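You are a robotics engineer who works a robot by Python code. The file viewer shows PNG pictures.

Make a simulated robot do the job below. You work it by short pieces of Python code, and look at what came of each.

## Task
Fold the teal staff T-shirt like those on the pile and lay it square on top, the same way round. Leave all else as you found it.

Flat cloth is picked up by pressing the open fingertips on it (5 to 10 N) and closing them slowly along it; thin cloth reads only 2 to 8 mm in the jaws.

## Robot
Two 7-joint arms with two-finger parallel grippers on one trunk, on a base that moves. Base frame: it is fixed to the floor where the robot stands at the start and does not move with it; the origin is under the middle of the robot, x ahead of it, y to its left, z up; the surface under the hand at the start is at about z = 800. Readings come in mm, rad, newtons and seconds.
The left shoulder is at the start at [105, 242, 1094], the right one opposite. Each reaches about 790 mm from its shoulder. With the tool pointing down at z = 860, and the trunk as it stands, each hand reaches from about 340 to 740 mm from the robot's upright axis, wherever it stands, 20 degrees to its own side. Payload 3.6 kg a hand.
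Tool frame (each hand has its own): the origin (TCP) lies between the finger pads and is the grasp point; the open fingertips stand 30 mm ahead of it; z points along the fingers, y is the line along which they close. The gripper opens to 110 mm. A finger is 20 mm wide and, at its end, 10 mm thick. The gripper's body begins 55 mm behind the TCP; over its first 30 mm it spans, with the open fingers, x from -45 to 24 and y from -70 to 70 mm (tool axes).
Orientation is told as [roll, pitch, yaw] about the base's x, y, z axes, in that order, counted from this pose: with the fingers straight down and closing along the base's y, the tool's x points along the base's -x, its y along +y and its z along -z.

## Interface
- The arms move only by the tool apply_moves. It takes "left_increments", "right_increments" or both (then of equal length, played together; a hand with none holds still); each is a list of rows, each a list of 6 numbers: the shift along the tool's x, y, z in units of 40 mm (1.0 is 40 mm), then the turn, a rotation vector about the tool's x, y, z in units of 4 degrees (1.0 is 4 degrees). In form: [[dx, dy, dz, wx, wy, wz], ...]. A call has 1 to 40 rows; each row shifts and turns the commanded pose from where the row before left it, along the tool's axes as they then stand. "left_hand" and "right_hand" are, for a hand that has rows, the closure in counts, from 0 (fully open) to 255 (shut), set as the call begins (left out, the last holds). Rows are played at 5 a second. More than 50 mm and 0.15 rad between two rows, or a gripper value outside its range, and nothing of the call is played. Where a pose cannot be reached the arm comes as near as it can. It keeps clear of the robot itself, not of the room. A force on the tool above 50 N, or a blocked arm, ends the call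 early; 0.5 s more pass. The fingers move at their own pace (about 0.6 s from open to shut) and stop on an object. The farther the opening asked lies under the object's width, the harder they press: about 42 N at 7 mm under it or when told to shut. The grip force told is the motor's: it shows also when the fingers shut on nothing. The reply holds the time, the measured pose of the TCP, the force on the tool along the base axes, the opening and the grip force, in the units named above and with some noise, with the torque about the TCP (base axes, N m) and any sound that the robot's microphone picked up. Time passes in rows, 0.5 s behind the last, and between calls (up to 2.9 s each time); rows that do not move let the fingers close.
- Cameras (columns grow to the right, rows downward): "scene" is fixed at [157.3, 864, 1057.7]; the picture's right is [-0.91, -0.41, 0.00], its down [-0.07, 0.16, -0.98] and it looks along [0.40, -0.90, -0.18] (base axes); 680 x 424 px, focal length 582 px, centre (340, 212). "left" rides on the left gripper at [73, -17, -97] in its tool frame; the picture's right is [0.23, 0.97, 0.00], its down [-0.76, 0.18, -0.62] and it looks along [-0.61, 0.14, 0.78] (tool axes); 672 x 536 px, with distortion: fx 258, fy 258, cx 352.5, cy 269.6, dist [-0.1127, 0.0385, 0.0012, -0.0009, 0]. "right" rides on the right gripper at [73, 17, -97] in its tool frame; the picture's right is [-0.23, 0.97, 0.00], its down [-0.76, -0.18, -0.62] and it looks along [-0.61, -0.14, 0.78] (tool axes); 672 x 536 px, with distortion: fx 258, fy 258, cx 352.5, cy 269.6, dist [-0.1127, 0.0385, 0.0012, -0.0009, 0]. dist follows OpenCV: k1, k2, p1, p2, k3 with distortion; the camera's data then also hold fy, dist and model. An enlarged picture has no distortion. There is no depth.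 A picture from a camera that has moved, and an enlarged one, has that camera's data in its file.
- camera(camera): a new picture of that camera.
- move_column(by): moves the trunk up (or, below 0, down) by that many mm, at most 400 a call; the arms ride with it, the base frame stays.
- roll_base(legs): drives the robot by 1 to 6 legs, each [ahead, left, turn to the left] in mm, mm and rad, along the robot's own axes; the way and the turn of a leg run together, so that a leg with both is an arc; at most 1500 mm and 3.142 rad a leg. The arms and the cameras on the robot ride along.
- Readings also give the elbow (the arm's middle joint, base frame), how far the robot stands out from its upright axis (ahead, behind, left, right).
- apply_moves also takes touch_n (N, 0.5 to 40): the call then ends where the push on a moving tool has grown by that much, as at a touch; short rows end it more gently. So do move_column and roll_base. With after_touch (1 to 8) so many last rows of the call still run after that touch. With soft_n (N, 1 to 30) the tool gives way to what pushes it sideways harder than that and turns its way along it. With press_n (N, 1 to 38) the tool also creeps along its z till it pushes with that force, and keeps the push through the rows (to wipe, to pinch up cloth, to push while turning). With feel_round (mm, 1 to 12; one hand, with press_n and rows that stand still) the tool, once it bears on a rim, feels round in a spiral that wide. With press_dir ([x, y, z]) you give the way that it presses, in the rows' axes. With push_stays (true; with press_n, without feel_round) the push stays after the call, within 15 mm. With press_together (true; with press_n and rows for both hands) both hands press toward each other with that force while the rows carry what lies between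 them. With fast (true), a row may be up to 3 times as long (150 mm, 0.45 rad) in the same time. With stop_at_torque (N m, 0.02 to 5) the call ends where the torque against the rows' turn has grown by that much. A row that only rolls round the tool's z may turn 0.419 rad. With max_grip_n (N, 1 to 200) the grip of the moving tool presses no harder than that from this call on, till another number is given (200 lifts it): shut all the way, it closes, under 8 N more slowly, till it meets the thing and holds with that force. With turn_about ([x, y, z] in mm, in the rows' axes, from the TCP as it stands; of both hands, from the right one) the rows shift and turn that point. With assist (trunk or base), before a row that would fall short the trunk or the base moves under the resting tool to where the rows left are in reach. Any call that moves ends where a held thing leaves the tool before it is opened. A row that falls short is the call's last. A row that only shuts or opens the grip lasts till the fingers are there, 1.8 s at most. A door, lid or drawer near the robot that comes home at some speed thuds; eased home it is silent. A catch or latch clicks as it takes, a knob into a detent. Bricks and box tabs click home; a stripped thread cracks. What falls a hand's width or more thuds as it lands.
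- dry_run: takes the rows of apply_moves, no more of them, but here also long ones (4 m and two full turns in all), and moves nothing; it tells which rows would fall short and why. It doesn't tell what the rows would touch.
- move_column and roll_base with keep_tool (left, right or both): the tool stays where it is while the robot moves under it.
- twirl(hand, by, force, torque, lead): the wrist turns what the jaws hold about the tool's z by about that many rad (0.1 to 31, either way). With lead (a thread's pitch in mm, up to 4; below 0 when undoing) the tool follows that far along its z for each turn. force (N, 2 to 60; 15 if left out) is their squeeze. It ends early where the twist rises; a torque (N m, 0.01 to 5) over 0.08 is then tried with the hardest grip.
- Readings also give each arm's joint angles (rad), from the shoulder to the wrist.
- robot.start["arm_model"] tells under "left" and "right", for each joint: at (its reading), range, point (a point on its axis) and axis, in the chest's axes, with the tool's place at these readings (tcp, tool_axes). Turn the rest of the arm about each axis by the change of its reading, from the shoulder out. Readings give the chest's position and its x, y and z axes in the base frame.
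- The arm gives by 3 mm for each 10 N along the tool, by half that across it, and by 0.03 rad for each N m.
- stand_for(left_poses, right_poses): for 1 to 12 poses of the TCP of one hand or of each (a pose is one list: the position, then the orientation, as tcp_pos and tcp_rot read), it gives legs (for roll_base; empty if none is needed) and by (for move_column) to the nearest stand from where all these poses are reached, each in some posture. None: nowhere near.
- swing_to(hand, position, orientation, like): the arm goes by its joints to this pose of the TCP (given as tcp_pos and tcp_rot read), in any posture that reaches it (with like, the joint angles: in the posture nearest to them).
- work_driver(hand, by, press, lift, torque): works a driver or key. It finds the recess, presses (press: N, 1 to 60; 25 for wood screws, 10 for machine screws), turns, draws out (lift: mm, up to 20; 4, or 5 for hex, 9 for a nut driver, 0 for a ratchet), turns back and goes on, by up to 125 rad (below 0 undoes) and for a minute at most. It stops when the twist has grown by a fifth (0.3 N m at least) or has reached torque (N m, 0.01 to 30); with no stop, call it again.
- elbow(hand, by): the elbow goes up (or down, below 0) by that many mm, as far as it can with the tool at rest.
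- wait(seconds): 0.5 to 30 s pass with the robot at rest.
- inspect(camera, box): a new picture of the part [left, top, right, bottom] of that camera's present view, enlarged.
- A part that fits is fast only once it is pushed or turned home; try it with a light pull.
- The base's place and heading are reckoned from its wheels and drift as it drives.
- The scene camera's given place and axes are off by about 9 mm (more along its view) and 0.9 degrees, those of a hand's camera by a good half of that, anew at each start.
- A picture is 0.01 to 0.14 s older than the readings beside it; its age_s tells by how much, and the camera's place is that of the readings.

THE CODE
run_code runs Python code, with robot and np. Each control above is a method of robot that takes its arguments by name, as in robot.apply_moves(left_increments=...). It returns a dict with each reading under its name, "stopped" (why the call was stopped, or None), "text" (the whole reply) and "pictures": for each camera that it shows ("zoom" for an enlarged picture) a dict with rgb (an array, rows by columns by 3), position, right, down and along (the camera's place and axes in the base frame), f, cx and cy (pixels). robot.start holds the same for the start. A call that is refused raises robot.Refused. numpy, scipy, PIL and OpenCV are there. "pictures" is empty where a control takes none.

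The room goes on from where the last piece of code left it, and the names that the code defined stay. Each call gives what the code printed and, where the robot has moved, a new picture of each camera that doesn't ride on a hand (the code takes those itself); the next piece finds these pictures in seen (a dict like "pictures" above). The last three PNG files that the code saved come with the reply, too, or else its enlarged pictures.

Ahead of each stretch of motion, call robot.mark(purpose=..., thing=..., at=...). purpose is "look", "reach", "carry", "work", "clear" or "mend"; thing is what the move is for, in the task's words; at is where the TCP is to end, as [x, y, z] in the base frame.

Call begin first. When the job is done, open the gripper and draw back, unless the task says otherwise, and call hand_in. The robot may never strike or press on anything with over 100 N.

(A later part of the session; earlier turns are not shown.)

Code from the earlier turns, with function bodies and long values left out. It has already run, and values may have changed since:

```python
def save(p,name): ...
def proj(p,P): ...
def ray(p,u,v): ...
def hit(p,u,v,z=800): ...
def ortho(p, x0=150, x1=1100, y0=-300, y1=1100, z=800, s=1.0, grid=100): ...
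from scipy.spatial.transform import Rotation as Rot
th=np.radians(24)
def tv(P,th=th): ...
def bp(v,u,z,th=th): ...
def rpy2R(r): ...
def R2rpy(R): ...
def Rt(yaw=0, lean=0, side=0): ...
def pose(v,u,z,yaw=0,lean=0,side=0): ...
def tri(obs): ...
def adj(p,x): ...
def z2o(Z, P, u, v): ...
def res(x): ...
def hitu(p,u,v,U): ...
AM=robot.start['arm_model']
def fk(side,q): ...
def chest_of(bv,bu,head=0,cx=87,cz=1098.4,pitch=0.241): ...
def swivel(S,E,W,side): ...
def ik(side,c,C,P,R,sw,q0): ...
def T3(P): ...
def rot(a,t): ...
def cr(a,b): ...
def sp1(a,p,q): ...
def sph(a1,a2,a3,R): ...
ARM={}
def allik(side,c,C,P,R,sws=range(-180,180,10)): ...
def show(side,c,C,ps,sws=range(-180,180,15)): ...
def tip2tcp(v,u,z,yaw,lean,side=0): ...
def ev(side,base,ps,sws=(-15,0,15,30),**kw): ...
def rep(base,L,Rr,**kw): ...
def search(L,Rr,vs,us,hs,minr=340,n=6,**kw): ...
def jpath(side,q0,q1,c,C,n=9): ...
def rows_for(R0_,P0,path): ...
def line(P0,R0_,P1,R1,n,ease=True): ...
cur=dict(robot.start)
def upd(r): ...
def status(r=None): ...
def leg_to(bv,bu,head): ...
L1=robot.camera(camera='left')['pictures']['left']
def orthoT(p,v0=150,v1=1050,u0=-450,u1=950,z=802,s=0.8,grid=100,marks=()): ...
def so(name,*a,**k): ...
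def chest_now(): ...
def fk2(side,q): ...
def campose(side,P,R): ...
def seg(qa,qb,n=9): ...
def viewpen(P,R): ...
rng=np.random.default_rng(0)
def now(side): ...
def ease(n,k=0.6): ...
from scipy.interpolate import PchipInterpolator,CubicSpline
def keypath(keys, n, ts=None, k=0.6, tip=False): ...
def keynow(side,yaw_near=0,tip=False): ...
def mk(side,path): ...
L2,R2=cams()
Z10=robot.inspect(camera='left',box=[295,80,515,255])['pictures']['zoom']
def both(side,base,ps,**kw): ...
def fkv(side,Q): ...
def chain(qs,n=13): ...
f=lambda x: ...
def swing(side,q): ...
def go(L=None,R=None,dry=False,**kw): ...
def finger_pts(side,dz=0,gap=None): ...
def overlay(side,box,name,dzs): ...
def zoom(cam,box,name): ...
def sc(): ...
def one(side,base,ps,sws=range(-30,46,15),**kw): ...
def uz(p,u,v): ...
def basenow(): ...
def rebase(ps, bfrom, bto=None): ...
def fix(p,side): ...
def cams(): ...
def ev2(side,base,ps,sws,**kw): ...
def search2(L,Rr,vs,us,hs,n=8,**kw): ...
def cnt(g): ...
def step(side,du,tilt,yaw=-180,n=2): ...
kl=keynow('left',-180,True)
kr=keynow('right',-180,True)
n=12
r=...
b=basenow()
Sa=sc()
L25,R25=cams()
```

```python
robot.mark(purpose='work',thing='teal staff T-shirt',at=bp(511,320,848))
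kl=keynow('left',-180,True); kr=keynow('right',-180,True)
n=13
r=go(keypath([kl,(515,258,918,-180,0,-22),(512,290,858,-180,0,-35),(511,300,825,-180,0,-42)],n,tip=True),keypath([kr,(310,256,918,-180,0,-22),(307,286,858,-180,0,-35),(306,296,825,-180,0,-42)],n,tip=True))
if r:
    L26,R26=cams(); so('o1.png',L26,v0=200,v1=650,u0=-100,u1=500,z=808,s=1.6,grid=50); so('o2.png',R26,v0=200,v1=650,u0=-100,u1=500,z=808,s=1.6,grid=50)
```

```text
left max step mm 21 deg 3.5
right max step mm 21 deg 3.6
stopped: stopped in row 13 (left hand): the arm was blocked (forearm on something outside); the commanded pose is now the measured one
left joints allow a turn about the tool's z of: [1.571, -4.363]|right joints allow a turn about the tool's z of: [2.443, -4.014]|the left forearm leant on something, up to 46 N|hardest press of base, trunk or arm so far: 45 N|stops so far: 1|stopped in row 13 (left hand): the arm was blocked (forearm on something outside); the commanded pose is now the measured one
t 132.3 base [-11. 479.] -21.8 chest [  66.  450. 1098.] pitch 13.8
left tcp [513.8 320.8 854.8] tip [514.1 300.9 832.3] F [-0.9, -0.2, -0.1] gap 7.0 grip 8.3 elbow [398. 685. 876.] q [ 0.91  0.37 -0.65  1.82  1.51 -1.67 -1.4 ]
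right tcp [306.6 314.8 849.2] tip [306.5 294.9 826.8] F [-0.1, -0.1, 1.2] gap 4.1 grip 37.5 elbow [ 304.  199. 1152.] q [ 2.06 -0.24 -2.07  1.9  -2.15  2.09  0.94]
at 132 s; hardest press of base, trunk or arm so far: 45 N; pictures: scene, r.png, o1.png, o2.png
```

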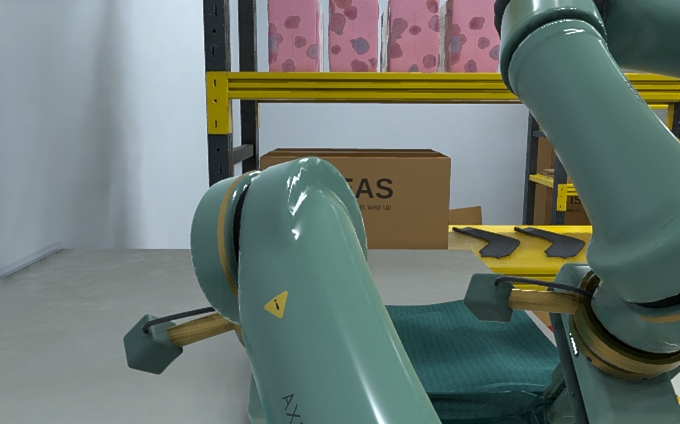

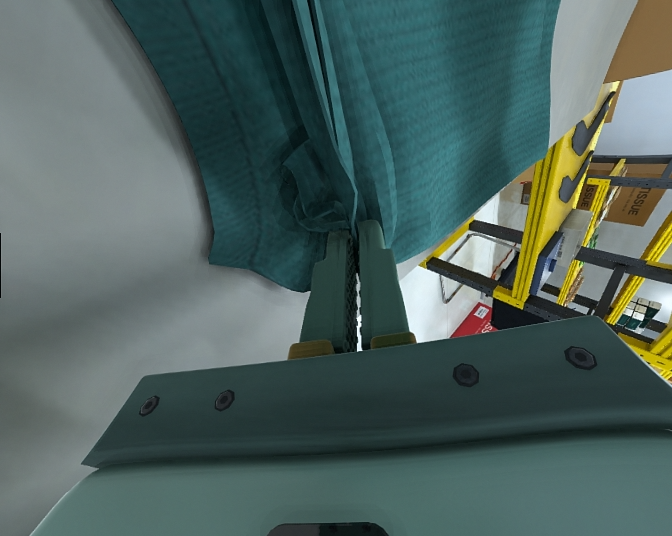

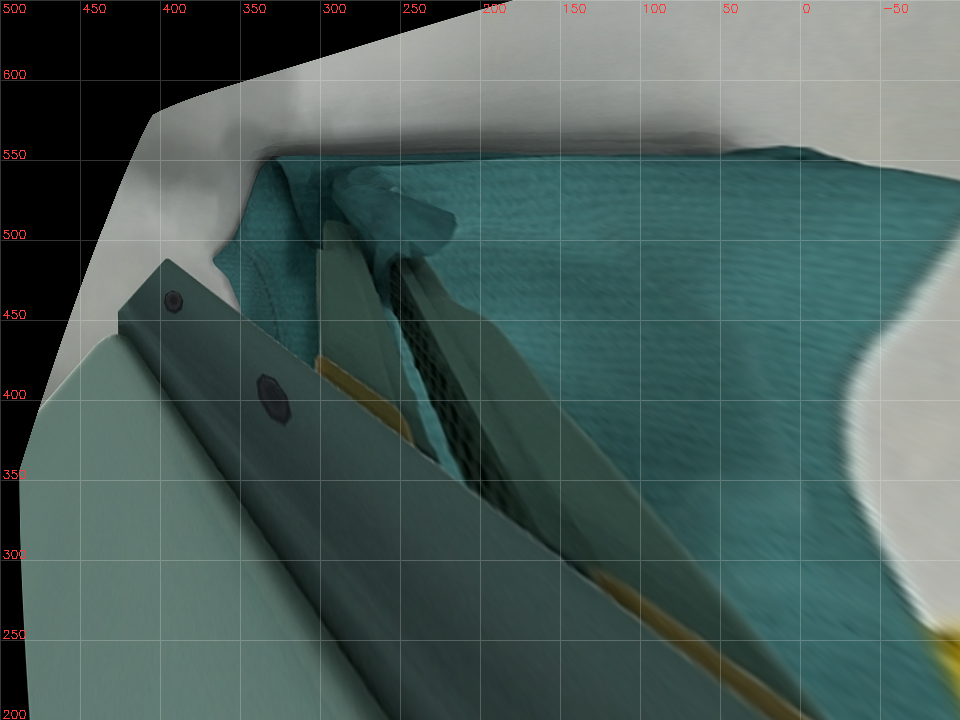

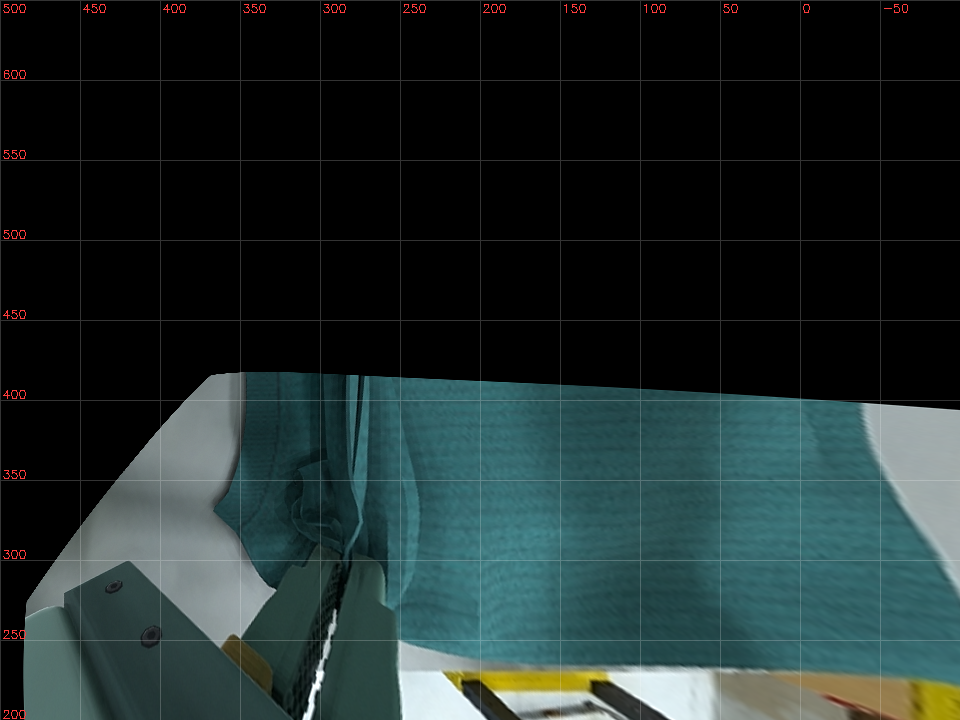

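```python
robot.mark(purpose='mend',thing='teal staff T-shirt',at=list(cur['left_tcp_pos']))
status(robot.elbow(hand='left',by=170))
L26,R26=cams()
```

```text
stopped: None
hardest press of base, trunk or arm so far: 45 N|stops so far: 1
t 134.0 base [-11. 479.] -21.8 chest [  67.  450. 1097.] pitch 13.9
left tcp [513.6 320.5 855. ] tip [513.8 300.7 832.5] F [-1.1, -0.5, 0.7] gap 7.0 grip 8.3 elbow [ 476.  730. 1040.] q [ 1.62  0.67 -1.63  1.82  1.61 -0.83 -1.38]
right tcp [306.6 314.8 849. ] tip [306.6 294.9 826.6] F [0.1, 0.2, 0.1] gap 4.1 grip 37.1 elbow [ 302.  204. 1152.] q [ 2.06 -0.24 -2.07  1.9  -2.15  2.1   0.94]
at 134 s; hardest press of base, trunk or arm so far: 45 N; pictures: scene, l.png, r.png
```

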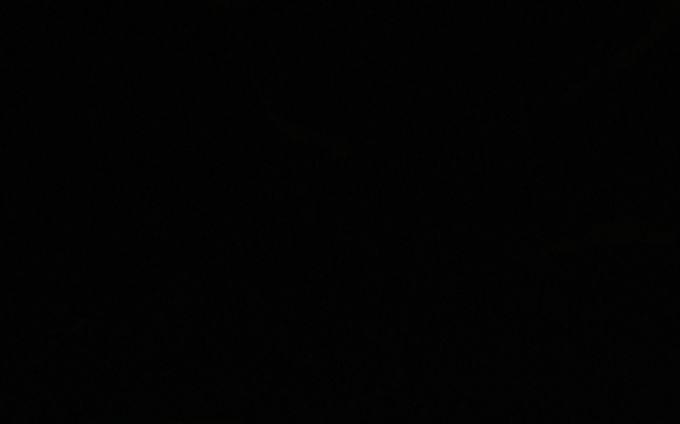

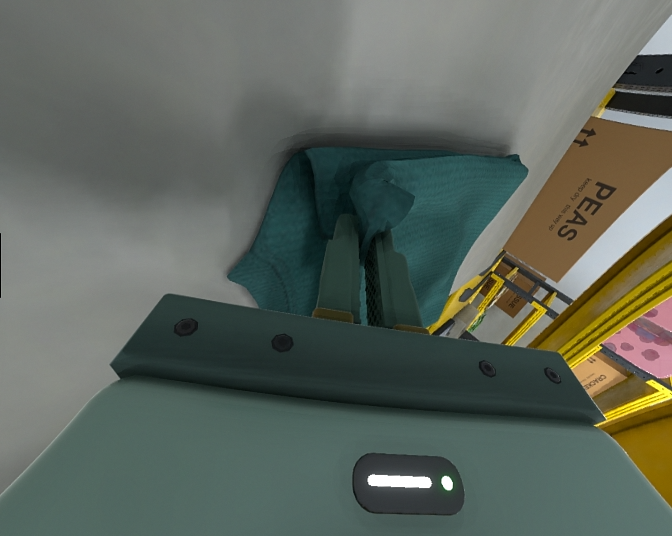

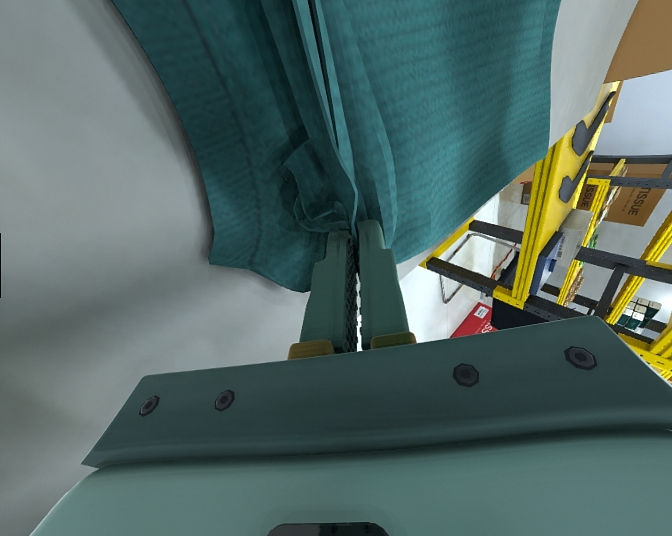

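```python
Za=fix(zoom('left',[240,120,480,310],'z.png'),'left'); Zb=fix(zoom('right',[180,60,480,310],'z2.png'),'right')
print('fold far corner',[T3(hit(L26,519,155,z)) for z in (804,815,825)])
```

```text
fold far corner [array([557., -22., 804.]), array([560.,  20., 815.]), array([562.,  59., 825.])]
at 134 s; hardest press of base, trunk or arm so far: 45 N; pictures: z.png, z2.png
```

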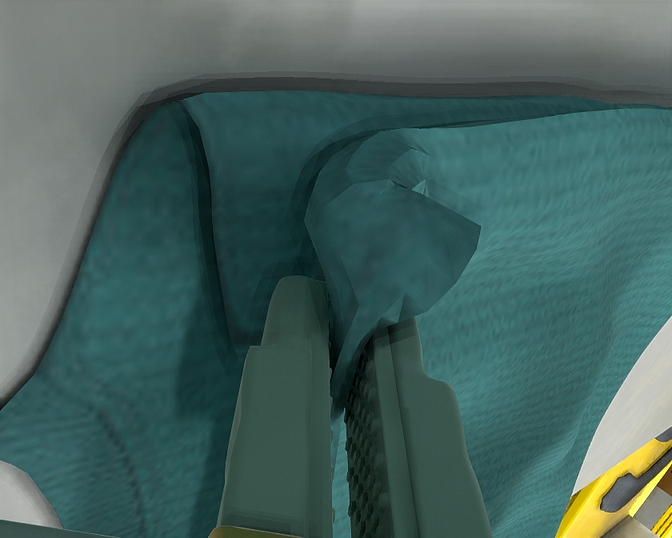

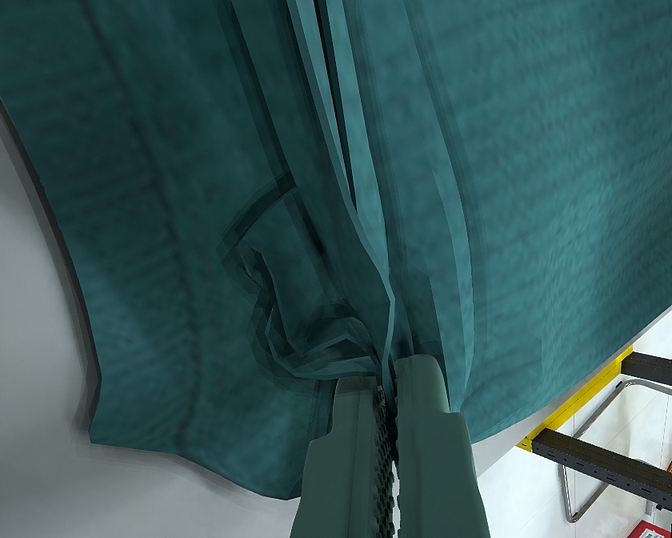

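```python
robot.mark(purpose='clear',thing='teal staff T-shirt',at=bp(512,378,895))
kl=keynow('left',-180,True); kr=keynow('right',-180,True)
n=12
r=go(keypath([kl,(514,325,825,-180,0,-34),(514,356,824,-180,0,-20),(512,374,865,-180,0,-6)],n,tip=True,k=0.3),keypath([kr,(307,320,825,-180,0,-33),(308,354,824,-180,0,-18),(308,372,865,-180,0,-5)],n,tip=True,k=0.3),left_hand=cnt(22),right_hand=cnt(22))
if r:
    L27,R27=cams(); so('o1.png',L27,v0=200,v1=650,u0=-100,u1=500,z=808,s=1.6,grid=50); so('o2.png',R27,v0=200,v1=650,u0=-100,u1=500,z=808,s=1.6,grid=50)
```

```text
left max step mm 11 deg 4.0
right max step mm 11 deg 4.1
stopped: None
left joints allow a turn about the tool's z of: [2.094, -4.712]|right joints allow a turn about the tool's z of: [2.443, -4.189]|hardest press of base, trunk or arm so far: 45 N|stops so far: 1
t 137.0 base [-11. 479.] -21.8 chest [  66.  450. 1098.] pitch 13.8
left tcp [511.9 377.  894.6] tip [512.  373.8 864.8] F [-0.2, 0.2, -0.9] gap 21.7 grip 0.0 elbow [ 483.  680. 1139.] q [ 1.99  0.5  -1.84  1.73  2.13 -1.5  -1.13]
right tcp [307.5 377.2 894.3] tip [307.6 374.6 864.4] F [0.4, 0.2, 0.5] gap 22.2 grip 0.1 elbow [ 286.  108. 1127.] q [ 1.92  0.08 -1.68  2.06 -2.1   1.83  1.02]
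at 137 s; hardest press of base, trunk or arm so far: 45 N; pictures: scene, r.png, o1.png, o2.png
```

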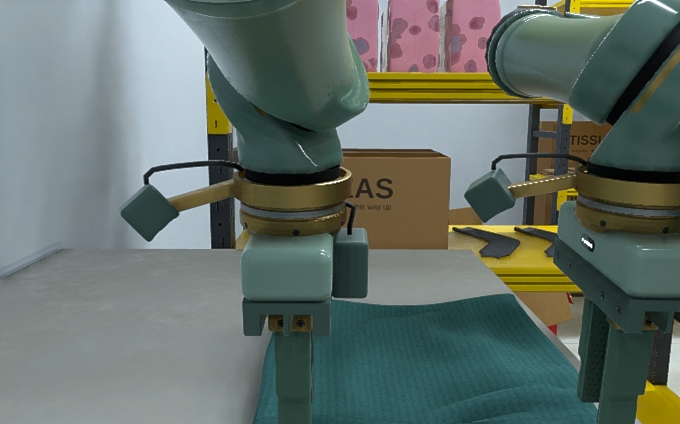

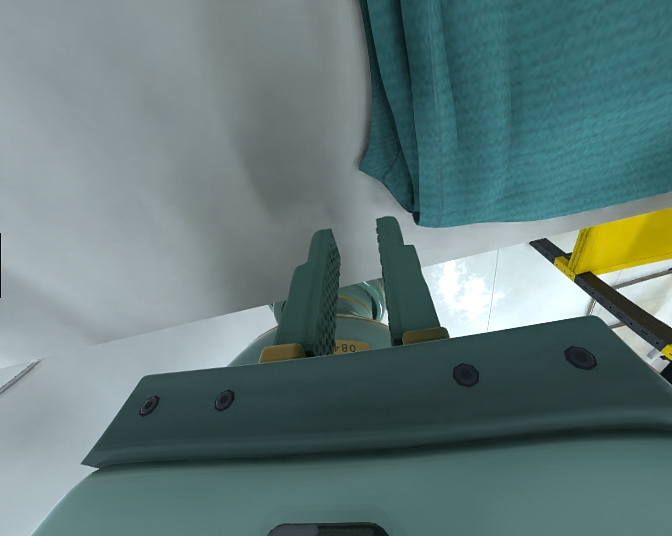

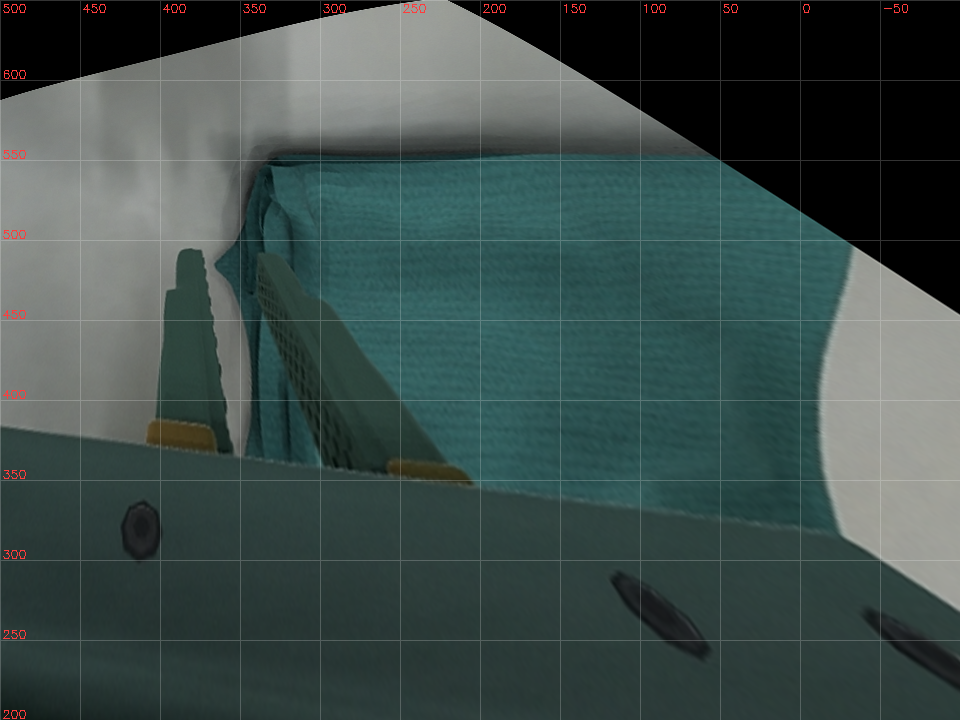

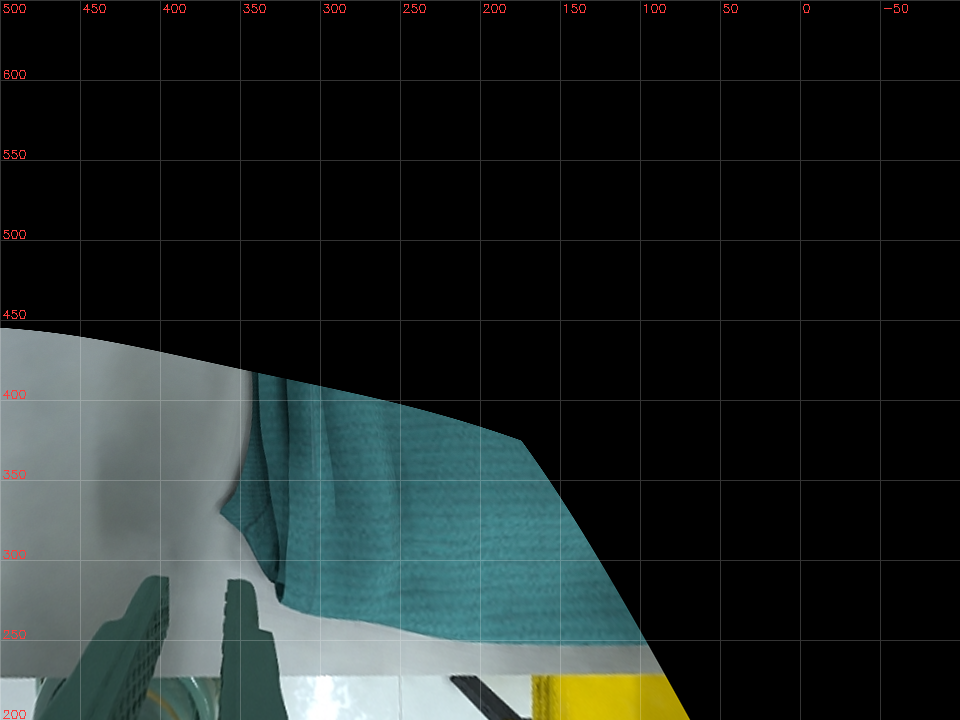

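```python
def jac(side,q):
    a=ARM[side]; R=np.eye(3); t=np.zeros(3); Js=[];As=[]
    for i in range(7):
        p=a['P'][i]; Js.append(R@p+t); As.append(R@a['A'][i]); Ri=rot(a['A'][i],q[i]-a['at'][i]); t=R@(p-Ri@p)+t; R=R@Ri
    p=R@np.array(AM[side]['tcp'])+t
    J=np.array([np.r_[cr(As[i],p-Js[i])/1000,As[i]] for i in range(7)]).T
    return p,R@a['Rt0'],J,Js
def track(side,q,poses,w=np.ones(7),mg=0.03):
    # poses in chest axes; least joint motion
    rg=ARM[side]['rg']; q=np.array(q,float); out=[]
    for P,R in poses:
        for it in range(6):
            p,Rr,J,Js=jac(side,q); e=np.r_[(P-p)/1000,Rot.from_matrix(R@Rr.T).as_rotvec()]
            if np.abs(e).max()<2e-4: break
            ww=w.copy()
            for k in range(2):
                Jw=J*ww; dq=ww*(Jw.T@np.linalg.solve(Jw@Jw.T+1e-6*np.eye(6),e))
                bad=((q+dq<rg[:,0]+mg)&(dq<0))|((q+dq>rg[:,1]-mg)&(dq>0))
                if not bad.any(): break
                ww[bad]=0
            q=np.clip(q+dq*min(1,0.3/np.abs(dq).max()),rg[:,0],rg[:,1])
        p,Rr,J,Js=jac(side,q); out.append((q.copy(),Js[3],np.linalg.norm(P-p)))
    return out
data=[('left',[1.64,0.01,-1.52,1.66,2.07,-1.99,2.86],[1.84,-0.09,-1.32,1.17,2.32,-2.27,2.23]),('left',[1.98,0.29,-1.45,2.08,2.46,-2.01,2.89],[1.52,0.3,-1.35,1.39,2.67,-2.24,1.78]),('left',[1.67,0.41,-1.6,1.86,1.99,-1.84,2.31],[1.59,0.26,-1.1,0.82,1.87,-2.14,-0.14]),('left',[1.49,0.29,-1.1,0.9,1.78,-2.04,-0.17],[1.72,0.67,-1.31,2.08,2.03,-2.24,0.75]),('left',[1.67,0.2,-1.18,1.32,1.71,-2.13,0.24],[1.45,0.32,-1.66,2.16,1.19,-2.41,1.14]),('left',[1.51,0.17,-1.02,0.69,1.8,-2.29,-0.9],[1.66,0.96,-1.0,1.85,2.48,-2.4,-0.39]),('left',[1.75,-0.15,-0.96,0.94,2.06,-2.4,-0.88],[0.91,0.37,-0.65,1.82,1.51,-1.67,-1.4]),('left',[1.62,0.67,-1.63,1.82,1.61,-0.83,-1.38],[1.99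,0.5,-1.84,1.73,2.13,-1.5,-1.13]),
('right',[2.09,1.24,-2.01,1.87,-2.04,1.66,-0.15],[1.99,0.59,-2.39,1.08,-1.94,2.4,-0.9]),('right',[1.78,0.68,-1.67,0.81,-1.98,1.59,1.11],[1.48,1.22,-1.47,1.66,-2.3,0.79,1.94]),('right',[1.64,1.24,-1.47,1.72,-2.18,1.25,1.66],[1.96,0.07,-1.77,1.33,-1.91,1.72,-0.28]),('right',[2.27,0.61,-1.69,2.15,-1.87,1.97,0.48],[2.06,-0.24,-2.07,1.9,-2.15,2.09,0.94]),('right',[1.77,0.05,-1.77,1.13,-1.83,1.62,-0.43],[2.24,-0.17,-1.62,1.51,-1.85,1.9,0.06])]
for s_,qa,qb in data:
    pa,Ra,_=fk2(s_,qa); pb,Rb,Jb=fk2(s_,qb); o=track(s_,qa,line(pa,Ra,pb,Rb,25,False))
    print(s_,o[-1][0]-qb,(o[-1][1]-Jb[3]).round())
```

```text
left [-0.01 -0.    0.01  0.   -0.   -0.02  0.01] [ 1. -1. -2.]
left [-0.04 -0.01  0.06 -0.    0.   -0.06  0.05] [  0.  -2. -10.]
left [ 0.02  0.01 -0.05  0.    0.03  0.03 -0.01] [-1.  2.  4.]
left [-0.02 -0.    0.02  0.    0.01 -0.02  0.01] [ 1. -1. -4.]
left [-0.07  0.    0.06 -0.   -0.03 -0.03 -0.05] [ -3.   1. -19.]
left [-0.02 -0.01  0.03 -0.    0.01 -0.03  0.02] [ 2. -1. -3.]
left [-0.05 -0.06  0.08 -0.   -0.01 -0.09 -0.01] [ -3. -17. -13.]
left [-0.  0.  0.  0. -0. -0.  0.] [ 0.  0. -0.]
right [ 0.01 -0.01 -0.03 -0.    0.04 -0.02  0.01] [0. 2. 3.]
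right [ 0.01  0.   -0.01  0.    0.   -0.    0.  ] [-0. -0.  1.]
right [ 0.01 -0.   -0.02  0.    0.02 -0.02  0.  ] [-1.  1.  3.]
right [-0.01  0.    0.01 -0.   -0.02  0.02 -0.01] [ 2. -1. -2.]
right [-0.01  0.    0.01  0.   -0.01  0.01 -0.  ] [ 1. -0. -1.]
at 137 s; hardest press of base, trunk or arm so far: 45 N; pictures: none, as the robot has not moved
```

```python
def tpose(*ps):
    P,R=tip2tcp(*ps); return [float(x) for x in P]+[float(x) for x in R2rpy(R)]
def legres(legs):
    x,y,h=cur['robot x, y, heading']
    for a,l,t in legs:
        x+=a*np.cos(h)-l*np.sin(h); y+=a*np.sin(h)+l*np.cos(h); h+=t
    return tv([x,y]).round(),round(np.degrees(h-th))
for v in (820,860,900,930,960,1000):
    r=robot.stand_for(left_poses=[tpose(v,790,1170,-270,85,0)],right_poses=[tpose(v,610,1170,-270,85,0)])
    print(v,r['legs'],r['by'],None if r['legs'] is None else legres(r['legs']))
# chest shape when raised: probe with far, high poses of the left hand along the robot's own axes
b=basenow(); P,R=now('left')
for zt in (1200,1400,1600):
    for ah in (800,850,880,910,940):
        ps=rebase((ah,242,zt,-180,88),(0,0,0)); Pt,Rr=tip2tcp(*ps)
        t=robot.dry_run(left_increments=rows_for(R,P,line(P,R,Pt,Rr,20)))['text']; print(zt,ah,t[t.find('the last pose'):][:110] if 'the last pose' in t else t[-130:])
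```

```text
820 [[75.0, 150.0, 0.0], [0.0, 0.0, 0.524]] 100.0 (array([114., 590.]), 8)
860 [[75.0, 150.0, 0.0], [0.0, 0.0, 0.524]] 100.0 (array([114., 590.]), 8)
900 [[150.0, 75.0, 0.0], [0.0, 0.0, 0.524]] 100.0 (array([156., 493.]), 8)
930 [[150.0, 75.0, 0.0], [0.0, 0.0, 0.524]] 100.0 (array([156., 493.]), 8)
960 None None None
1000 None None None
1200 800 every row is in reach
1200 850 every row is in reach
1200 880 every row is in reach
1200 910 every row is in reach
1200 940 the last pose from here; it does with the base 100.0 mm ahead and 0.0 to the left; with assist the robot looks
1400 800 every row is in reach
1400 850 the last pose is in reach with the trunk moved by 100.0 mm; with assist the robot looks for a place from which
1400 880 the last pose from here; it does with the base 100.0 mm ahead and 0.0 to the left; with assist the robot looks
1400 910 the last pose from here; it does with the base 200.0 mm ahead and 0.0 to the left; with assist the robot looks
1400 940 the last pose from here; it does with the base 200.0 mm ahead and 0.0 to the left; with assist the robot looks
1600 800 the last pose is in reach with the trunk moved by 300.0 mm; with assist the robot looks for a place from which
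1600 850 the last pose from here; it does with the base 100.0 mm ahead and 0.0 to the left and the trunk moved by 300.0
1600 880 the last pose from here; it does with the base 200.0 mm ahead and 0.0 to the left and the trunk moved by 150.0
1600 910 the last pose from here; it does with the base 200.0 mm ahead and 0.0 to the left and the trunk moved by 300.0
1600 940 the last pose from here; it does with the base 200.0 mm ahead and 0.0 to the left and the trunk moved by 300.0
at 137 s; hardest press of base, trunk or arm so far: 45 N; pictures: scene
```

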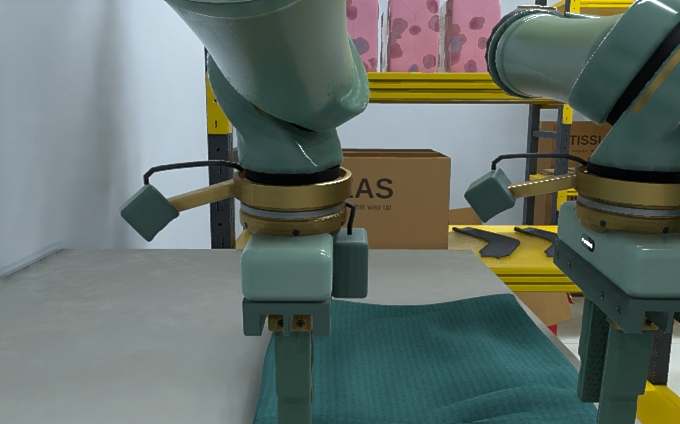

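```python
def pair(cv,cu,z,psi,lean,half=90,beta=0):
    out={}
    for s_,sg in (('left',1),('right',-1)):
        R=rot(np.array([0,0,1.]),np.radians(psi+beta))@Rt(-270,lean,0)
        tip=np.array(bp(cv-sg*half*np.sin(np.radians(psi)),cu+sg*half*np.cos(np.radians(psi)),z)); out[s_]=(tip-30*R[:,2],R)
    return out
def pairpath(keys,n,ts=None,k=0.6):
    K=np.array(keys,float)
    if ts is None:
        d=np.linalg.norm(np.diff(K[:,:3],axis=0),axis=1)+3*np.linalg.norm(np.diff(K[:,3:5],axis=0),axis=1)+1e-6; ts=np.r_[0,np.cumsum(d)]/d.sum()
    X=PchipInterpolator(ts,K)(ease(n,k)); ps=[pair(*x) for x in X]
    return {s_:[p[s_] for p in ps] for s_ in ('left','right')}
UP=dict(cx=51,cz=1200,pitch=0.14)
class Sim:
    def __init__(s,base,kw={}):
        s.q={k:np.array(cur[k+'_joint angles']) for k in ('left','right')}; s.base=base; s.kw=kw; s.log=[]
    def ch(s): return chest_of(*s.base,**s.kw)
    def pose(s,k):
        c,C=s.ch(); p,R,J=fk2(k,s.q[k]); return c+C@p,C@R
    def rec(s,k,q,E,err,c,C):
        rg=ARM[k]['rg']; s.log.append((k,T3(c+C@E),min((q-rg[:,0]).min(),(rg[:,1]-q).min()),err,q))
    def arms(s,paths):
        c,C=s.ch()
        for k,pa in paths.items():
            for q,E,err in track(k,s.q[k],[(C.T@(P-c),C.T@R) for P,R in pa]): s.rec(k,q,E,err,c,C)
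            s.q[k]=q
    def keep(s,b2,n=10):
        ps={k:s.pose(k) for k in s.q}; b1=np.array(s.base,float)
        for t in np.linspace(0,1,n+1)[1:]:
            s.base=tuple(b1+(np.array(b2)-b1)*t); s.arms({k:[v] for k,v in ps.items()})
    def ride(s,b2):
        s.base=b2; s.arms({k:[s.pose(k)] for k in s.q})
    def elbow(s,k,sw):
        c,C=s.ch(); sol,_=allik(k,c,C,*s.pose(k),(sw,)); s.q[k]=min((x[1] for x in sol),key=lambda q:np.abs(q-s.q[k]).sum())
    def rep(s,name):
        o=name+': '
        for k in ('left','right'):
            L=[l for l in s.log if l[0]==k]
            if not L: continue
            E=np.array([l[1] for l in L]); o+=f"\n   {k} el u {E[:,1].min():.0f}..{E[:,1].max():.0f} zmin {E[:,2].min():.0f} end {E[-1]} mg {min(l[2] for l in L):.2f} err {max(l[3] for l in L):.1f} q {s.q[k]}"
        print(o); s.log=[]
def rb(pz,bfrom,bto):
    dh=bto[2]-bfrom[2]; p=rot(np.array([0,0,1.]),np.radians(dh))@np.array([pz[0]-bfrom[0],pz[1]-bfrom[1],0]); return (p[0]+bto[0],p[1]+bto[1],pz[2],pz[3]+dh,*pz[4:])
def plan(Pb,Sb,Eb,beta,sw=None,verbose=True):
    sm=Sim(basenow()); pre=rb((410,322,880,90,-4,90,0),Pb,sm.base); tg=pair(*pre)
    sm.arms({k:line(*sm.pose(k),*tg[k],20) for k in sm.q}); sm.rep('swap'); sm.ride(Pb)
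    sm.arms(pairpath([(410,322,880,90,-4,90,0),(410,305,803,90,-10,90,0)],6)); sm.rep('pinch')
    ps={k:sm.pose(k) for k in sm.q}; sm.kw=UP; sm.arms({k:[(P+[0,0,100],R)] for k,(P,R) in ps.items()})
    top=(910,700,1185,0,85,90,beta); t2=rb(top,Sb,Pb)
    sm.arms(pairpath([(410,305,903,90,-10,90,0),(430,370,1100,75,45,90,0),(500,480,1185,55,72,90,beta/2),t2],30)); sm.rep('lift'); sm.ride(Sb)
    if sw is not None: sm.elbow('left',sw)
    sm.arms(pairpath([top,(910,700,1150,0,85,90,beta),(790,700,1050,0,72,90,beta*.6)],12)); sm.rep('lay1')
    sm.keep(Eb); sm.rep('keep')
    sm.arms(pairpath([(790,700,1050,0,72,90,beta*.6),(700,700,960,0,62,90,beta*.3),(623,700,868,0,52,90,0)],12)); sm.rep('lay2')
    sm.arms(pairpath([(623,700,868,0,52,90,0),(560,700,870,0,35,90,0),(520,700,920,0,20,90,0)],8)); sm.rep('release')
plan((-40,150,30),(120,450,8),(10,400,15),15)
```

```text
swap: 
   left el u 575..674 zmin 1138 end [ 473.  575. 1141.] mg 0.58 err 0.2 q [ 1.98  0.18 -1.71  1.9   2.2  -1.61 -1.49]
   right el u 9..98 zmin 1124 end [ 231.    9. 1124.] mg 0.45 err 0.2 q [ 1.93  0.43 -1.72  1.52 -2.06  1.88  1.  ]
pinch: 
   left el u 590..594 zmin 1070 end [ 185.  594. 1070.] mg 0.58 err 0.1 q [ 1.75  0.19 -1.75  1.88  1.95 -1.48 -1.55]
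   right el u 50..62 zmin 1086 end [ 478.   62. 1086.] mg 0.75 err 0.1 q [ 1.81  0.39 -1.81  1.47 -2.12  1.82  1.02]
lift: 
   left el u 462..622 zmin 1175 end [ 107.  619. 1265.] mg 0.27 err 0.0 q [ 1.99  0.37 -2.13  1.09  0.5  -0.83 -2.63]
   right el u -85..228 zmin 1152 end [ 327.  228. 1212.] mg 0.06 err 195.4 q [ 1.8  -0.33 -1.98  0.33 -2.76  0.58  2.95]
code80:21: RuntimeWarning: divide by zero encountered in scalar divide
  q=np.clip(q+dq*min(1,0.3/np.abs(dq).max()),rg[:,0],rg[:,1])
lay1: 
   left el u 830..916 zmin 1226 end [ 377.  916. 1245.] mg 0.37 err 0.0 q [ 1.96  0.7  -2.19  1.71  0.44 -1.01 -2.52]
   right el u 385..394 zmin 1175 end [ 485.  391. 1175.] mg 0.04 err 147.9 q [ 1.67 -0.35 -1.98  0.25 -2.76  0.56  2.95]
keep: 
   left el u 764..905 zmin 1206 end [ 308.  764. 1206.] mg 0.20 err 0.0 q [ 1.8   0.17 -2.31  0.7   0.55 -0.3  -2.81]
   right el u 377..387 zmin 1178 end [ 387.  377. 1200.] mg 0.00 err 126.6 q [ 1.8  -0.35 -2.57  0.25 -1.67  0.45  3.  ]
lay2: 
   left el u 775..869 zmin 1187 end [ 240.  869. 1187.] mg 0.22 err 0.1 q [ 1.75  0.58 -2.32  1.41  0.33 -0.44 -2.75]
   right el u 384..389 zmin 1107 end [ 363.  386. 1107.] mg 0.00 err 95.8 q [ 1.47 -0.4  -2.57  0.39 -2.16  1.07  3.  ]
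release: 
   left el u 853..868 zmin 1201 end [ 237.  853. 1289.] mg 0.00 err 122.3 q [ 2.13  0.51 -2.53  2.01  1.24 -0.76 -3.  ]
   right el u 328..388 zmin 1123 end [ 419.  328. 1186.] mg 0.00 err 90.0 q [ 1.69 -0.12 -1.79  1.2  -2.36  1.65  2.73]
at 137 s; hardest press of base, trunk or arm so far: 45 N; pictures: none, as the robot has not moved
```

```python
L2f=fix(L2,'left'); print('wall foot',tv(hit(L2f,500,206,800)),tv(hit(L2f,671,141,800)),'back wall',tv(hit(L2f,310,198,800)),tv(hit(L2f,1,72,800)))
L1f=fix(L1,'left'); print('table left end',tv(hit(L1f,481,197,800)),tv(hit(L1f,414,331,800)))
Z10f=fix(Z10,'left'); print('pile',[tv(hit(Z10f,u,v,z)).round().tolist() for u,v,z in ((298,152,840),(560,292,840),(135,162,841),(592,391,841),(55,388,846),(321,496,846),(324,75,802),(574,226,802),(160,86,803),(608,350,803))])
YW={'left':-90,'right':-90}
def pair(cv,cu,z,psi,lean,half=90,beta=0):
    out={}
    for s_,sg in (('left',1),('right',-1)):
        R=rot(np.array([0,0,1.]),np.radians(psi+beta))@Rt(YW[s_],lean,0)
        tip=np.array(bp(cv-sg*half*np.sin(np.radians(psi)),cu+sg*half*np.cos(np.radians(psi)),z)); out[s_]=(tip-30*R[:,2],R)
    return out
np.seterr(all='ignore')
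def plan(Pb,Sb,Eb,beta,sw=None,b2=10,vt=905):
    print('=====',Pb,Sb,Eb,beta,sw)
    sm=Sim(basenow()); pre=rb((410,322,880,90,-4,90,0),Pb,sm.base); tg=pair(*pre)
    sm.arms({k:line(*sm.pose(k),*tg[k],20) for k in sm.q}); sm.ride(Pb); sm.log=[]
    sm.arms(pairpath([(410,322,880,90,-4,90,0),(410,305,803,90,-10,90,0)],6)); sm.rep('pinch')
    ps={k:sm.pose(k) for k in sm.q}; sm.kw=UP; sm.arms({k:[(P+[0,0,100],R)] for k,(P,R) in ps.items()})
    top=(vt,700,1185,0,85,90,beta); t2=rb(top,Sb,Pb)
    sm.arms(pairpath([(410,305,903,90,-10,90,0),(430,350,1100,72,45,90,0),(500,440,1185,50,72,90,beta/2),t2],30)); sm.rep('lift'); sm.ride(Sb)
    if sw is not None: sm.elbow('left',sw)
    sm.arms(pairpath([top,(vt,700,1150,0,85,90,beta),(790,700,1050,0,72,90,beta)],12)); sm.rep('lay1')
    sm.keep(Eb); sm.rep('keep')
    sm.arms(pairpath([(790,700,1050,0,72,90,beta),(700,700,960,0,62,90,(beta+b2)/2),(623,700,868,0,52,90,b2)],12)); sm.rep('lay2')
    sm.arms(pairpath([(623,700,868,0,52,90,b2),(560,690,870,0,35,90,b2),(520,660,920,0,20,90,b2)],8)); sm.rep('release')
plan((-40,150,30),(130,440,14),(20,400,20),20)
```

```text
wall foot [659.05 894.64] [429.87 890.82] back wall [1016.08  558.95] [1025.89 -162.11]
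table left end [223.05 873.96] [516.27 888.07]
pile [[564.0, 615.0], [560.0, 761.0], [617.0, 553.0], [611.0, 839.0], [925.0, 562.0], [919.0, 836.0], [561.0, 615.0], [561.0, 761.0], [610.0, 552.0], [621.0, 854.0]]
===== (-40, 150, 30) (130, 440, 14) (20, 400, 20) 20 None
pinch: 
   left el u 519..521 zmin 1213 end [ 199.  521. 1213.] mg 0.30 err 0.1 q [ 2.26 -0.05 -2.26  1.88  2.24 -0.75  1.2 ]
   right el u 61..79 zmin 1134 end [ 471.   79. 1134.] mg 0.48 err 0.1 q [ 1.99  0.33 -2.09  1.47 -1.8   1.57 -2.03]
lift: 
   left el u 358..544 zmin 1294 end [ 157.  544. 1294.] mg 0.03 err 0.0 q [ 2.1   0.06 -2.53  0.95  0.73 -0.76  0.75]
   right el u -224..84 zmin 1192 end [ 383. -224. 1192.] mg 0.07 err 457.8 q [ 1.65  1.31 -1.53  1.79 -2.8   0.86 -0.48]
lay1: 
   left el u 764..828 zmin 1262 end [ 401.  828. 1304.] mg 0.03 err 0.0 q [ 2.15  0.28 -2.53  1.59  0.68 -1.09  1.01]
   right el u -58..-36 zmin 1192 end [ 390.  -53. 1266.] mg 0.00 err 601.3 q [ 2.74  1.35 -2.27  1.81 -2.8   0.92 -0.32]
keep: 
   left el u 705..819 zmin 1182 end [ 311.  705. 1182.] mg 0.03 err 0.0 q [ 1.74 -0.12 -2.53  0.41  1.11 -0.4   0.13]
   right el u -51..-25 zmin 1270 end [ 367.  -25. 1296.] mg 0.06 err 0.1 q [ 2.56  1.16 -2.26  1.44 -2.78  0.74 -0.16]
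lay2: 
   left el u 719..828 zmin 1198 end [ 261.  828. 1210.] mg 0.03 err 0.1 q [ 1.83  0.31 -2.51  1.37  0.44 -0.58  0.72]
   right el u 7..385 zmin 1215 end [ 418.  385. 1215.] mg 0.00 err 598.7 q [ 1.85 -0.25 -2.55  1.29 -2.51  1.11  0.4 ]
release: 
   left el u 831..842 zmin 1217 end [ 237.  831. 1303.] mg 0.04 err 0.0 q [ 2.15  0.35 -2.49  1.62  1.88 -0.73 -0.38]
   right el u 318..383 zmin 1221 end [ 442.  318. 1290.] mg 0.04 err 0.0 q [ 2.07  0.01 -2.26  1.6  -1.87  1.11 -0.12]
at 137 s; hardest press of base, trunk or arm so far: 45 N; pictures: none, as the robot has not moved
```

```python
import time
PU=695
def runplan(x,verbose=False,half=88):
    Pb=x['Pb']; Sb=x['Sb']; Eb=x['Eb']; b1,bm,b2=x['b']; l1,lm=x['l']; vt=905; fm=x['fm']
    sm=Sim(basenow()); logs=[]
    def ph(n):
        logs.extend(sm.log)
        if verbose: sm.rep(n)
        sm.log=[]
    pre=rb((410,322,880,90,-4,half,0),Pb,sm.base); tg=pair(*pre)
    for k in sm.q:
        P0,R0_=sm.pose(k); k0=keynow(k,-180); dy=(YW[k]+pre[3])-k0[3]
        sm.arms({k:[(P0+(tg[k][0]-P0)*t,Rt(k0[3]+dy*t,0,k0[5]*(1-t))) for t in np.linspace(0,1,9)[1:]]+[tg[k]]})
    sm.ride(Pb); sm.log=[]
    sm.arms(pairpath([(410,322,880,90,-4,half,0),(410,305,803,90,-10,half,0)],2)); ph('pinch')
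    ps={k:sm.pose(k) for k in sm.q}; sm.kw=UP; sm.arms({k:[(P+[0,0,100],R)] for k,(P,R) in ps.items()})
    top=(vt,PU,1180,0,l1,half,b1); t2=rb(top,Sb,Pb); m=x['m']
    sm.arms(pairpath([(410,305,903,90,-10,half,0),(m[0],m[1],1165,m[2],m[3],half,0),t2],12)); ph('lift'); sm.ride(Sb)
    if x['sw'] is not None:
        try: sm.elbow('left',x['sw'])
        except Exception: return -999
    mid=(vt-282*fm,PU,1150-282*fm+20,0,lm,half,bm)
    sm.arms(pairpath([top,(vt,PU,1150,0,l1,half,b1),mid],5)); ph('lay1')
    sm.keep(Eb,4); ph('keep')
    end=(623,PU,868,0,50,half,b2)
    sm.arms(pairpath([mid,end],5)); ph('lay2')
    sm.arms(pairpath([end,(560,PU-5,870,0,30,half,b2),(530,PU-20,915,0,15,half,b2)],3)); ph('release')
    s=1e9
    for k,E,mg,err,q in logs:
        s=min(s,(mg-0.08)*200 if q[3]>0.35 else (q[3]-0.35)*100,40-err*10,E[2]-900,(805-E[1]) if k=='left' else 1e9,(q[3]-0.35)*150)
    return s
def rnd(rng,x=None,sig=1.0):
    B={'Pb':[(-100,30),(80,300),(15,50)],'Sb':[(90,135),(370,560),(0,22)],'Eb':[(-80,110),(300,560),(0,35)],'b':[(0,28),(0,22),(0,10)],'l':[(62,90),(50,80)],'m':[(400,560),(280,480),(35,80),(35,75)]}
    y={}
    for k,bb in B.items():
        y[k]=tuple(float(np.clip(x[k][i]+rng.normal()*sig*(b-a)*(rng.random()<0.4),a,b)) if x else float(rng.uniform(a,b)) for i,(a,b) in enumerate(bb))
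    y['fm']=float(np.clip(x['fm']+rng.normal()*sig*0.3,0.25,0.7)) if x else rng.uniform(.3,.6)
    y['sw']=x['sw'] if x else None
    return y
best={}
t0=time.time()
x0=dict(Pb=(-40,150,30),Sb=(130,410,15),Eb=(10,400,22),b=(26,20,10),l=(75,62),m=(470,380,60,55),fm=0.4,sw=None)
print(runplan(x0,True),time.time()-t0)
for sw in (None,-65):
    x=dict(x0,sw=sw); sx=runplan(x); t0=time.time()
    while time.time()-t0<25:
        y=rnd(rng,x,rng.choice([0.08,0.25])); sy=runplan(y)
        if sy>=sx: x,sx=y,sy
    best[sw]=x; print(sw,round(sx,1),{k:(np.round(v,2).tolist() if v is not None else v) for k,v in x.items()})
```

```text
pinch: 
   left el u 523..524 zmin 1210 end [ 200.  524. 1210.] mg 0.31 err 0.0 q [ 2.25 -0.05 -2.25  1.87  2.23 -0.77  1.21]
   right el u 68..79 zmin 1135 end [ 471.   79. 1135.] mg 0.47 err 0.0 q [ 1.99  0.32 -2.09  1.48 -1.79  1.56 -2.03]
lift: 
   left el u 385..534 zmin 1283 end [ 169.  530. 1283.] mg 0.08 err 0.1 q [ 2.06  0.   -2.47  0.74  1.22 -0.71  0.23]
   right el u -110..129 zmin 1230 end [ 406.  129. 1269.] mg 0.07 err 0.1 q [ 1.98  0.08 -1.97  0.99 -2.66  0.72 -0.29]
lay1: 
   left el u 723..803 zmin 1266 end [ 385.  803. 1322.] mg 0.03 err 0.0 q [ 2.21  0.29 -2.53  1.5   0.9  -0.81  0.67]
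   right el u 274..297 zmin 1253 end [ 538.  297. 1300.] mg 0.08 err 0.1 q [ 2.11 -0.02 -2.27  1.42 -2.63  1.03  0.07]
keep: 
   left el u 717..781 zmin 1224 end [ 289.  717. 1224.] mg 0.03 err 37.4 q [ 1.87 -0.11 -2.46  0.57  1.54 -0.51 -0.23]
   right el u 298..315 zmin 1252 end [ 453.  315. 1252.] mg 0.27 err 0.0 q [ 1.95  0.08 -2.28  0.96 -2.39  0.74 -0.2 ]
lay2: 
   left el u 703..822 zmin 1186 end [ 246.  822. 1196.] mg 0.10 err 9.3 q [ 1.77  0.26 -2.4   1.26  0.64 -0.53  0.43]
   right el u 316..361 zmin 1200 end [ 436.  361. 1200.] mg 0.18 err 0.0 q [ 1.79 -0.08 -2.39  1.31 -2.63  1.2   0.24]
release: 
   left el u 823..826 zmin 1228 end [ 234.  823. 1274.] mg 0.08 err 0.0 q [ 2.03  0.28 -2.39  1.35  2.16 -0.9  -0.65]
   right el u 317..352 zmin 1215 end [ 452.  317. 1253.] mg 0.26 err 0.1 q [ 1.94  0.08 -2.13  1.44 -1.88  1.25 -0.36]
-334.44353547368763 0.46476149559020996
None -9.0 {'Pb': [-38.77, 164.85, 24.23], 'Sb': [119.48, 393.9, 12.35], 'Eb': [28.67, 362.39, 21.1], 'b': [23.76, 22.0, 9.97], 'l': [75.0, 61.41], 'm': [487.6, 392.34, 51.42, 54.24], 'fm': 0.46, 'sw': None}
-65 -0.6 {'Pb': [-100.0, 113.84, 30.3], 'Sb': [131.05, 400.02, 17.51], 'Eb': [69.3, 379.6, 11.38], 'b': [10.24, 21.59, 10.0], 'l': [72.52, 59.06], 'm': [448.0, 317.25, 62.07, 55.0], 'fm': 0.32, 'sw': -65}
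at 137 s; hardest press of base, trunk or arm so far: 45 N; pictures: none, as the robot has not moved
```

```python
Pb=(-55,150,30)
a=rebase((313,330,885,0,0,-5),Pb); b=rebase((505,330,885,0,0,-5),Pb); print(np.round(a),np.round(b))
kl=keynow('left',-180,True); kr=keynow('right',-180,True); n=24
PL=keypath([kl,(500,400,890,-150,0,-3),(430,385,895,-100,0,0),a],n,tip=True,ts=[0,.3,.62,1])
PR=keypath([kr,(315,260,885,-145,0,-3),(380,160,890,-100,0,0),b],n,tip=True,ts=[0,.3,.62,1])
sm=Sim(basenow()); sm.arms({'left':PL,'right':PR}); sm.rep('swap'); sm.ride(Pb); sm.rep('ride')
print(min(np.linalg.norm(x[0]-y[0]) for x,y in zip(PL,PR)))
go(PL,PR,dry=True)
```

```text
[358. 301. 885. -52.  -4.  -3.] [477. 150. 885. -52.  -4.  -3.]
swap: 
   left el u 550..694 zmin 1141 end [ 413.  550. 1265.] mg 0.39 err 0.1 q [ 2.44  0.02 -2.17  1.88  2.47 -1.    1.16]
   right el u -36..100 zmin 1126 end [ 241.   34. 1171.] mg 0.31 err 0.0 q [ 2.11  0.34 -2.01  1.4  -1.74  1.66 -2.17]
ride: 
   left el u 527..527 zmin 1265 end [ 152.  527. 1265.] mg 0.39 err 0.0 q [ 2.44  0.02 -2.17  1.88  2.47 -1.    1.16]
   right el u 73..73 zmin 1171 end [ 451.   73. 1171.] mg 0.56 err 0.0 q [ 2.11  0.34 -2.01  1.4  -1.74  1.66 -2.17]
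191.56256700171568
left max step mm 15 deg 9.5
right max step mm 25 deg 8.2
DRY: every row is in reach
at 137 s; hardest press of base, trunk or arm so far: 45 N; pictures: scene
```

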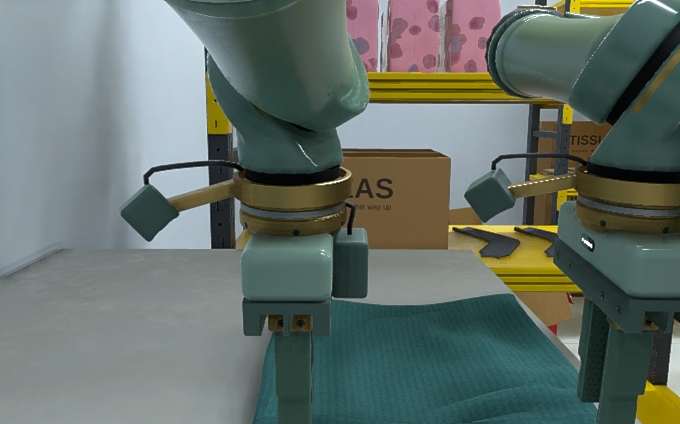

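```python
status()
kl=keynow('left',-180,True); kr=keynow('right',-180,True); n=28
PL=keypath([kl,(500,400,890,-150,0,-3),(430,385,895,-100,0,0),a],n,tip=True,ts=[0,.3,.62,1],k=0.5)
PR=keypath([kr,(315,260,885,-145,0,-3),(380,160,890,-100,0,0),b],n,tip=True,ts=[0,.3,.62,1],k=0.5)
robot.mark(purpose='reach',thing='teal staff T-shirt',at=bp(313,330,915))
r=go(PL,PR,left_hand=cnt(64),right_hand=cnt(64))
if r:
    La,Ra=cams(); so('o1.png',La,v0=200,v1=950,u0=-100,u1=900,z=808,s=1.1,grid=50)
    status(robot.roll_base(legs=[leg_to(*Pb)]))
    L28,R28=cams()
```

```text
t 137.0 base [-11. 479.] -21.8 chest [  66.  450. 1098.] pitch 13.8
left tcp [511.9 377.  894.6] tip [512.  373.8 864.8] F [-0.2, 0.2, -0.9] gap 21.7 grip 0.0 elbow [ 483.  680. 1139.] q [ 1.99  0.5  -1.84  1.73  2.13 -1.5  -1.13]
right tcp [307.5 377.2 894.3] tip [307.6 374.6 864.4] F [0.4, 0.2, 0.5] gap 22.2 grip 0.1 elbow [ 286.  108. 1127.] q [ 1.92  0.08 -1.68  2.06 -2.1   1.83  1.02]
left max step mm 13 deg 7.8
right max step mm 21 deg 6.7
stopped: None
left joints allow a turn about the tool's z of: [5.236, -2.269]|right joints allow a turn about the tool's z of: [5.585, -0.698]|hardest press of base, trunk or arm so far: 45 N|stops so far: 1
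t 143.6 base [-11. 479.] -21.8 chest [  66.  450. 1099.] pitch 13.8
left tcp [358.4 303.6 915. ] tip [356.3 302.  885.1] F [0.3, 0.6, -0.4] gap 63.8 grip 0.0 elbow [ 417.  557. 1257.] q [ 2.4   0.04 -2.14  1.85  2.45 -1.05  1.19]
right tcp [480.8 150.3 914.5] tip [478.6 148.6 884.6] F [0.0, 0.2, 0.5] gap 64.1 grip 0.1 elbow [ 241.   36. 1174.] q [ 2.1   0.33 -2.    1.37 -1.75  1.68 -2.19]
stopped: None
hardest press of base, trunk or arm so far: 45 N|stops so far: 1
t 146.3 base [-64. 159.] 28.7 chest [  13.  197. 1100.] pitch 13.8
left tcp [313.4 328.3 915.9] tip [313.3 325.7 886. ] F [0.4, 0.7, 0.2] gap 63.8 grip 0.1 elbow [ 154.  536. 1257.] q [ 2.4   0.04 -2.14  1.85  2.45 -1.05  1.19]
right tcp [506.3 324.9 914.8] tip [506.3 322.2 884.9] F [0.0, 0.9, 0.1] gap 64.1 grip 0.0 elbow [ 441.   70. 1171.] q [ 2.1   0.33 -2.    1.37 -1.75  1.68 -2.19]
at 146 s; hardest press of base, trunk or arm so far: 45 N; pictures: scene, o1.png, l.png, r.png
```

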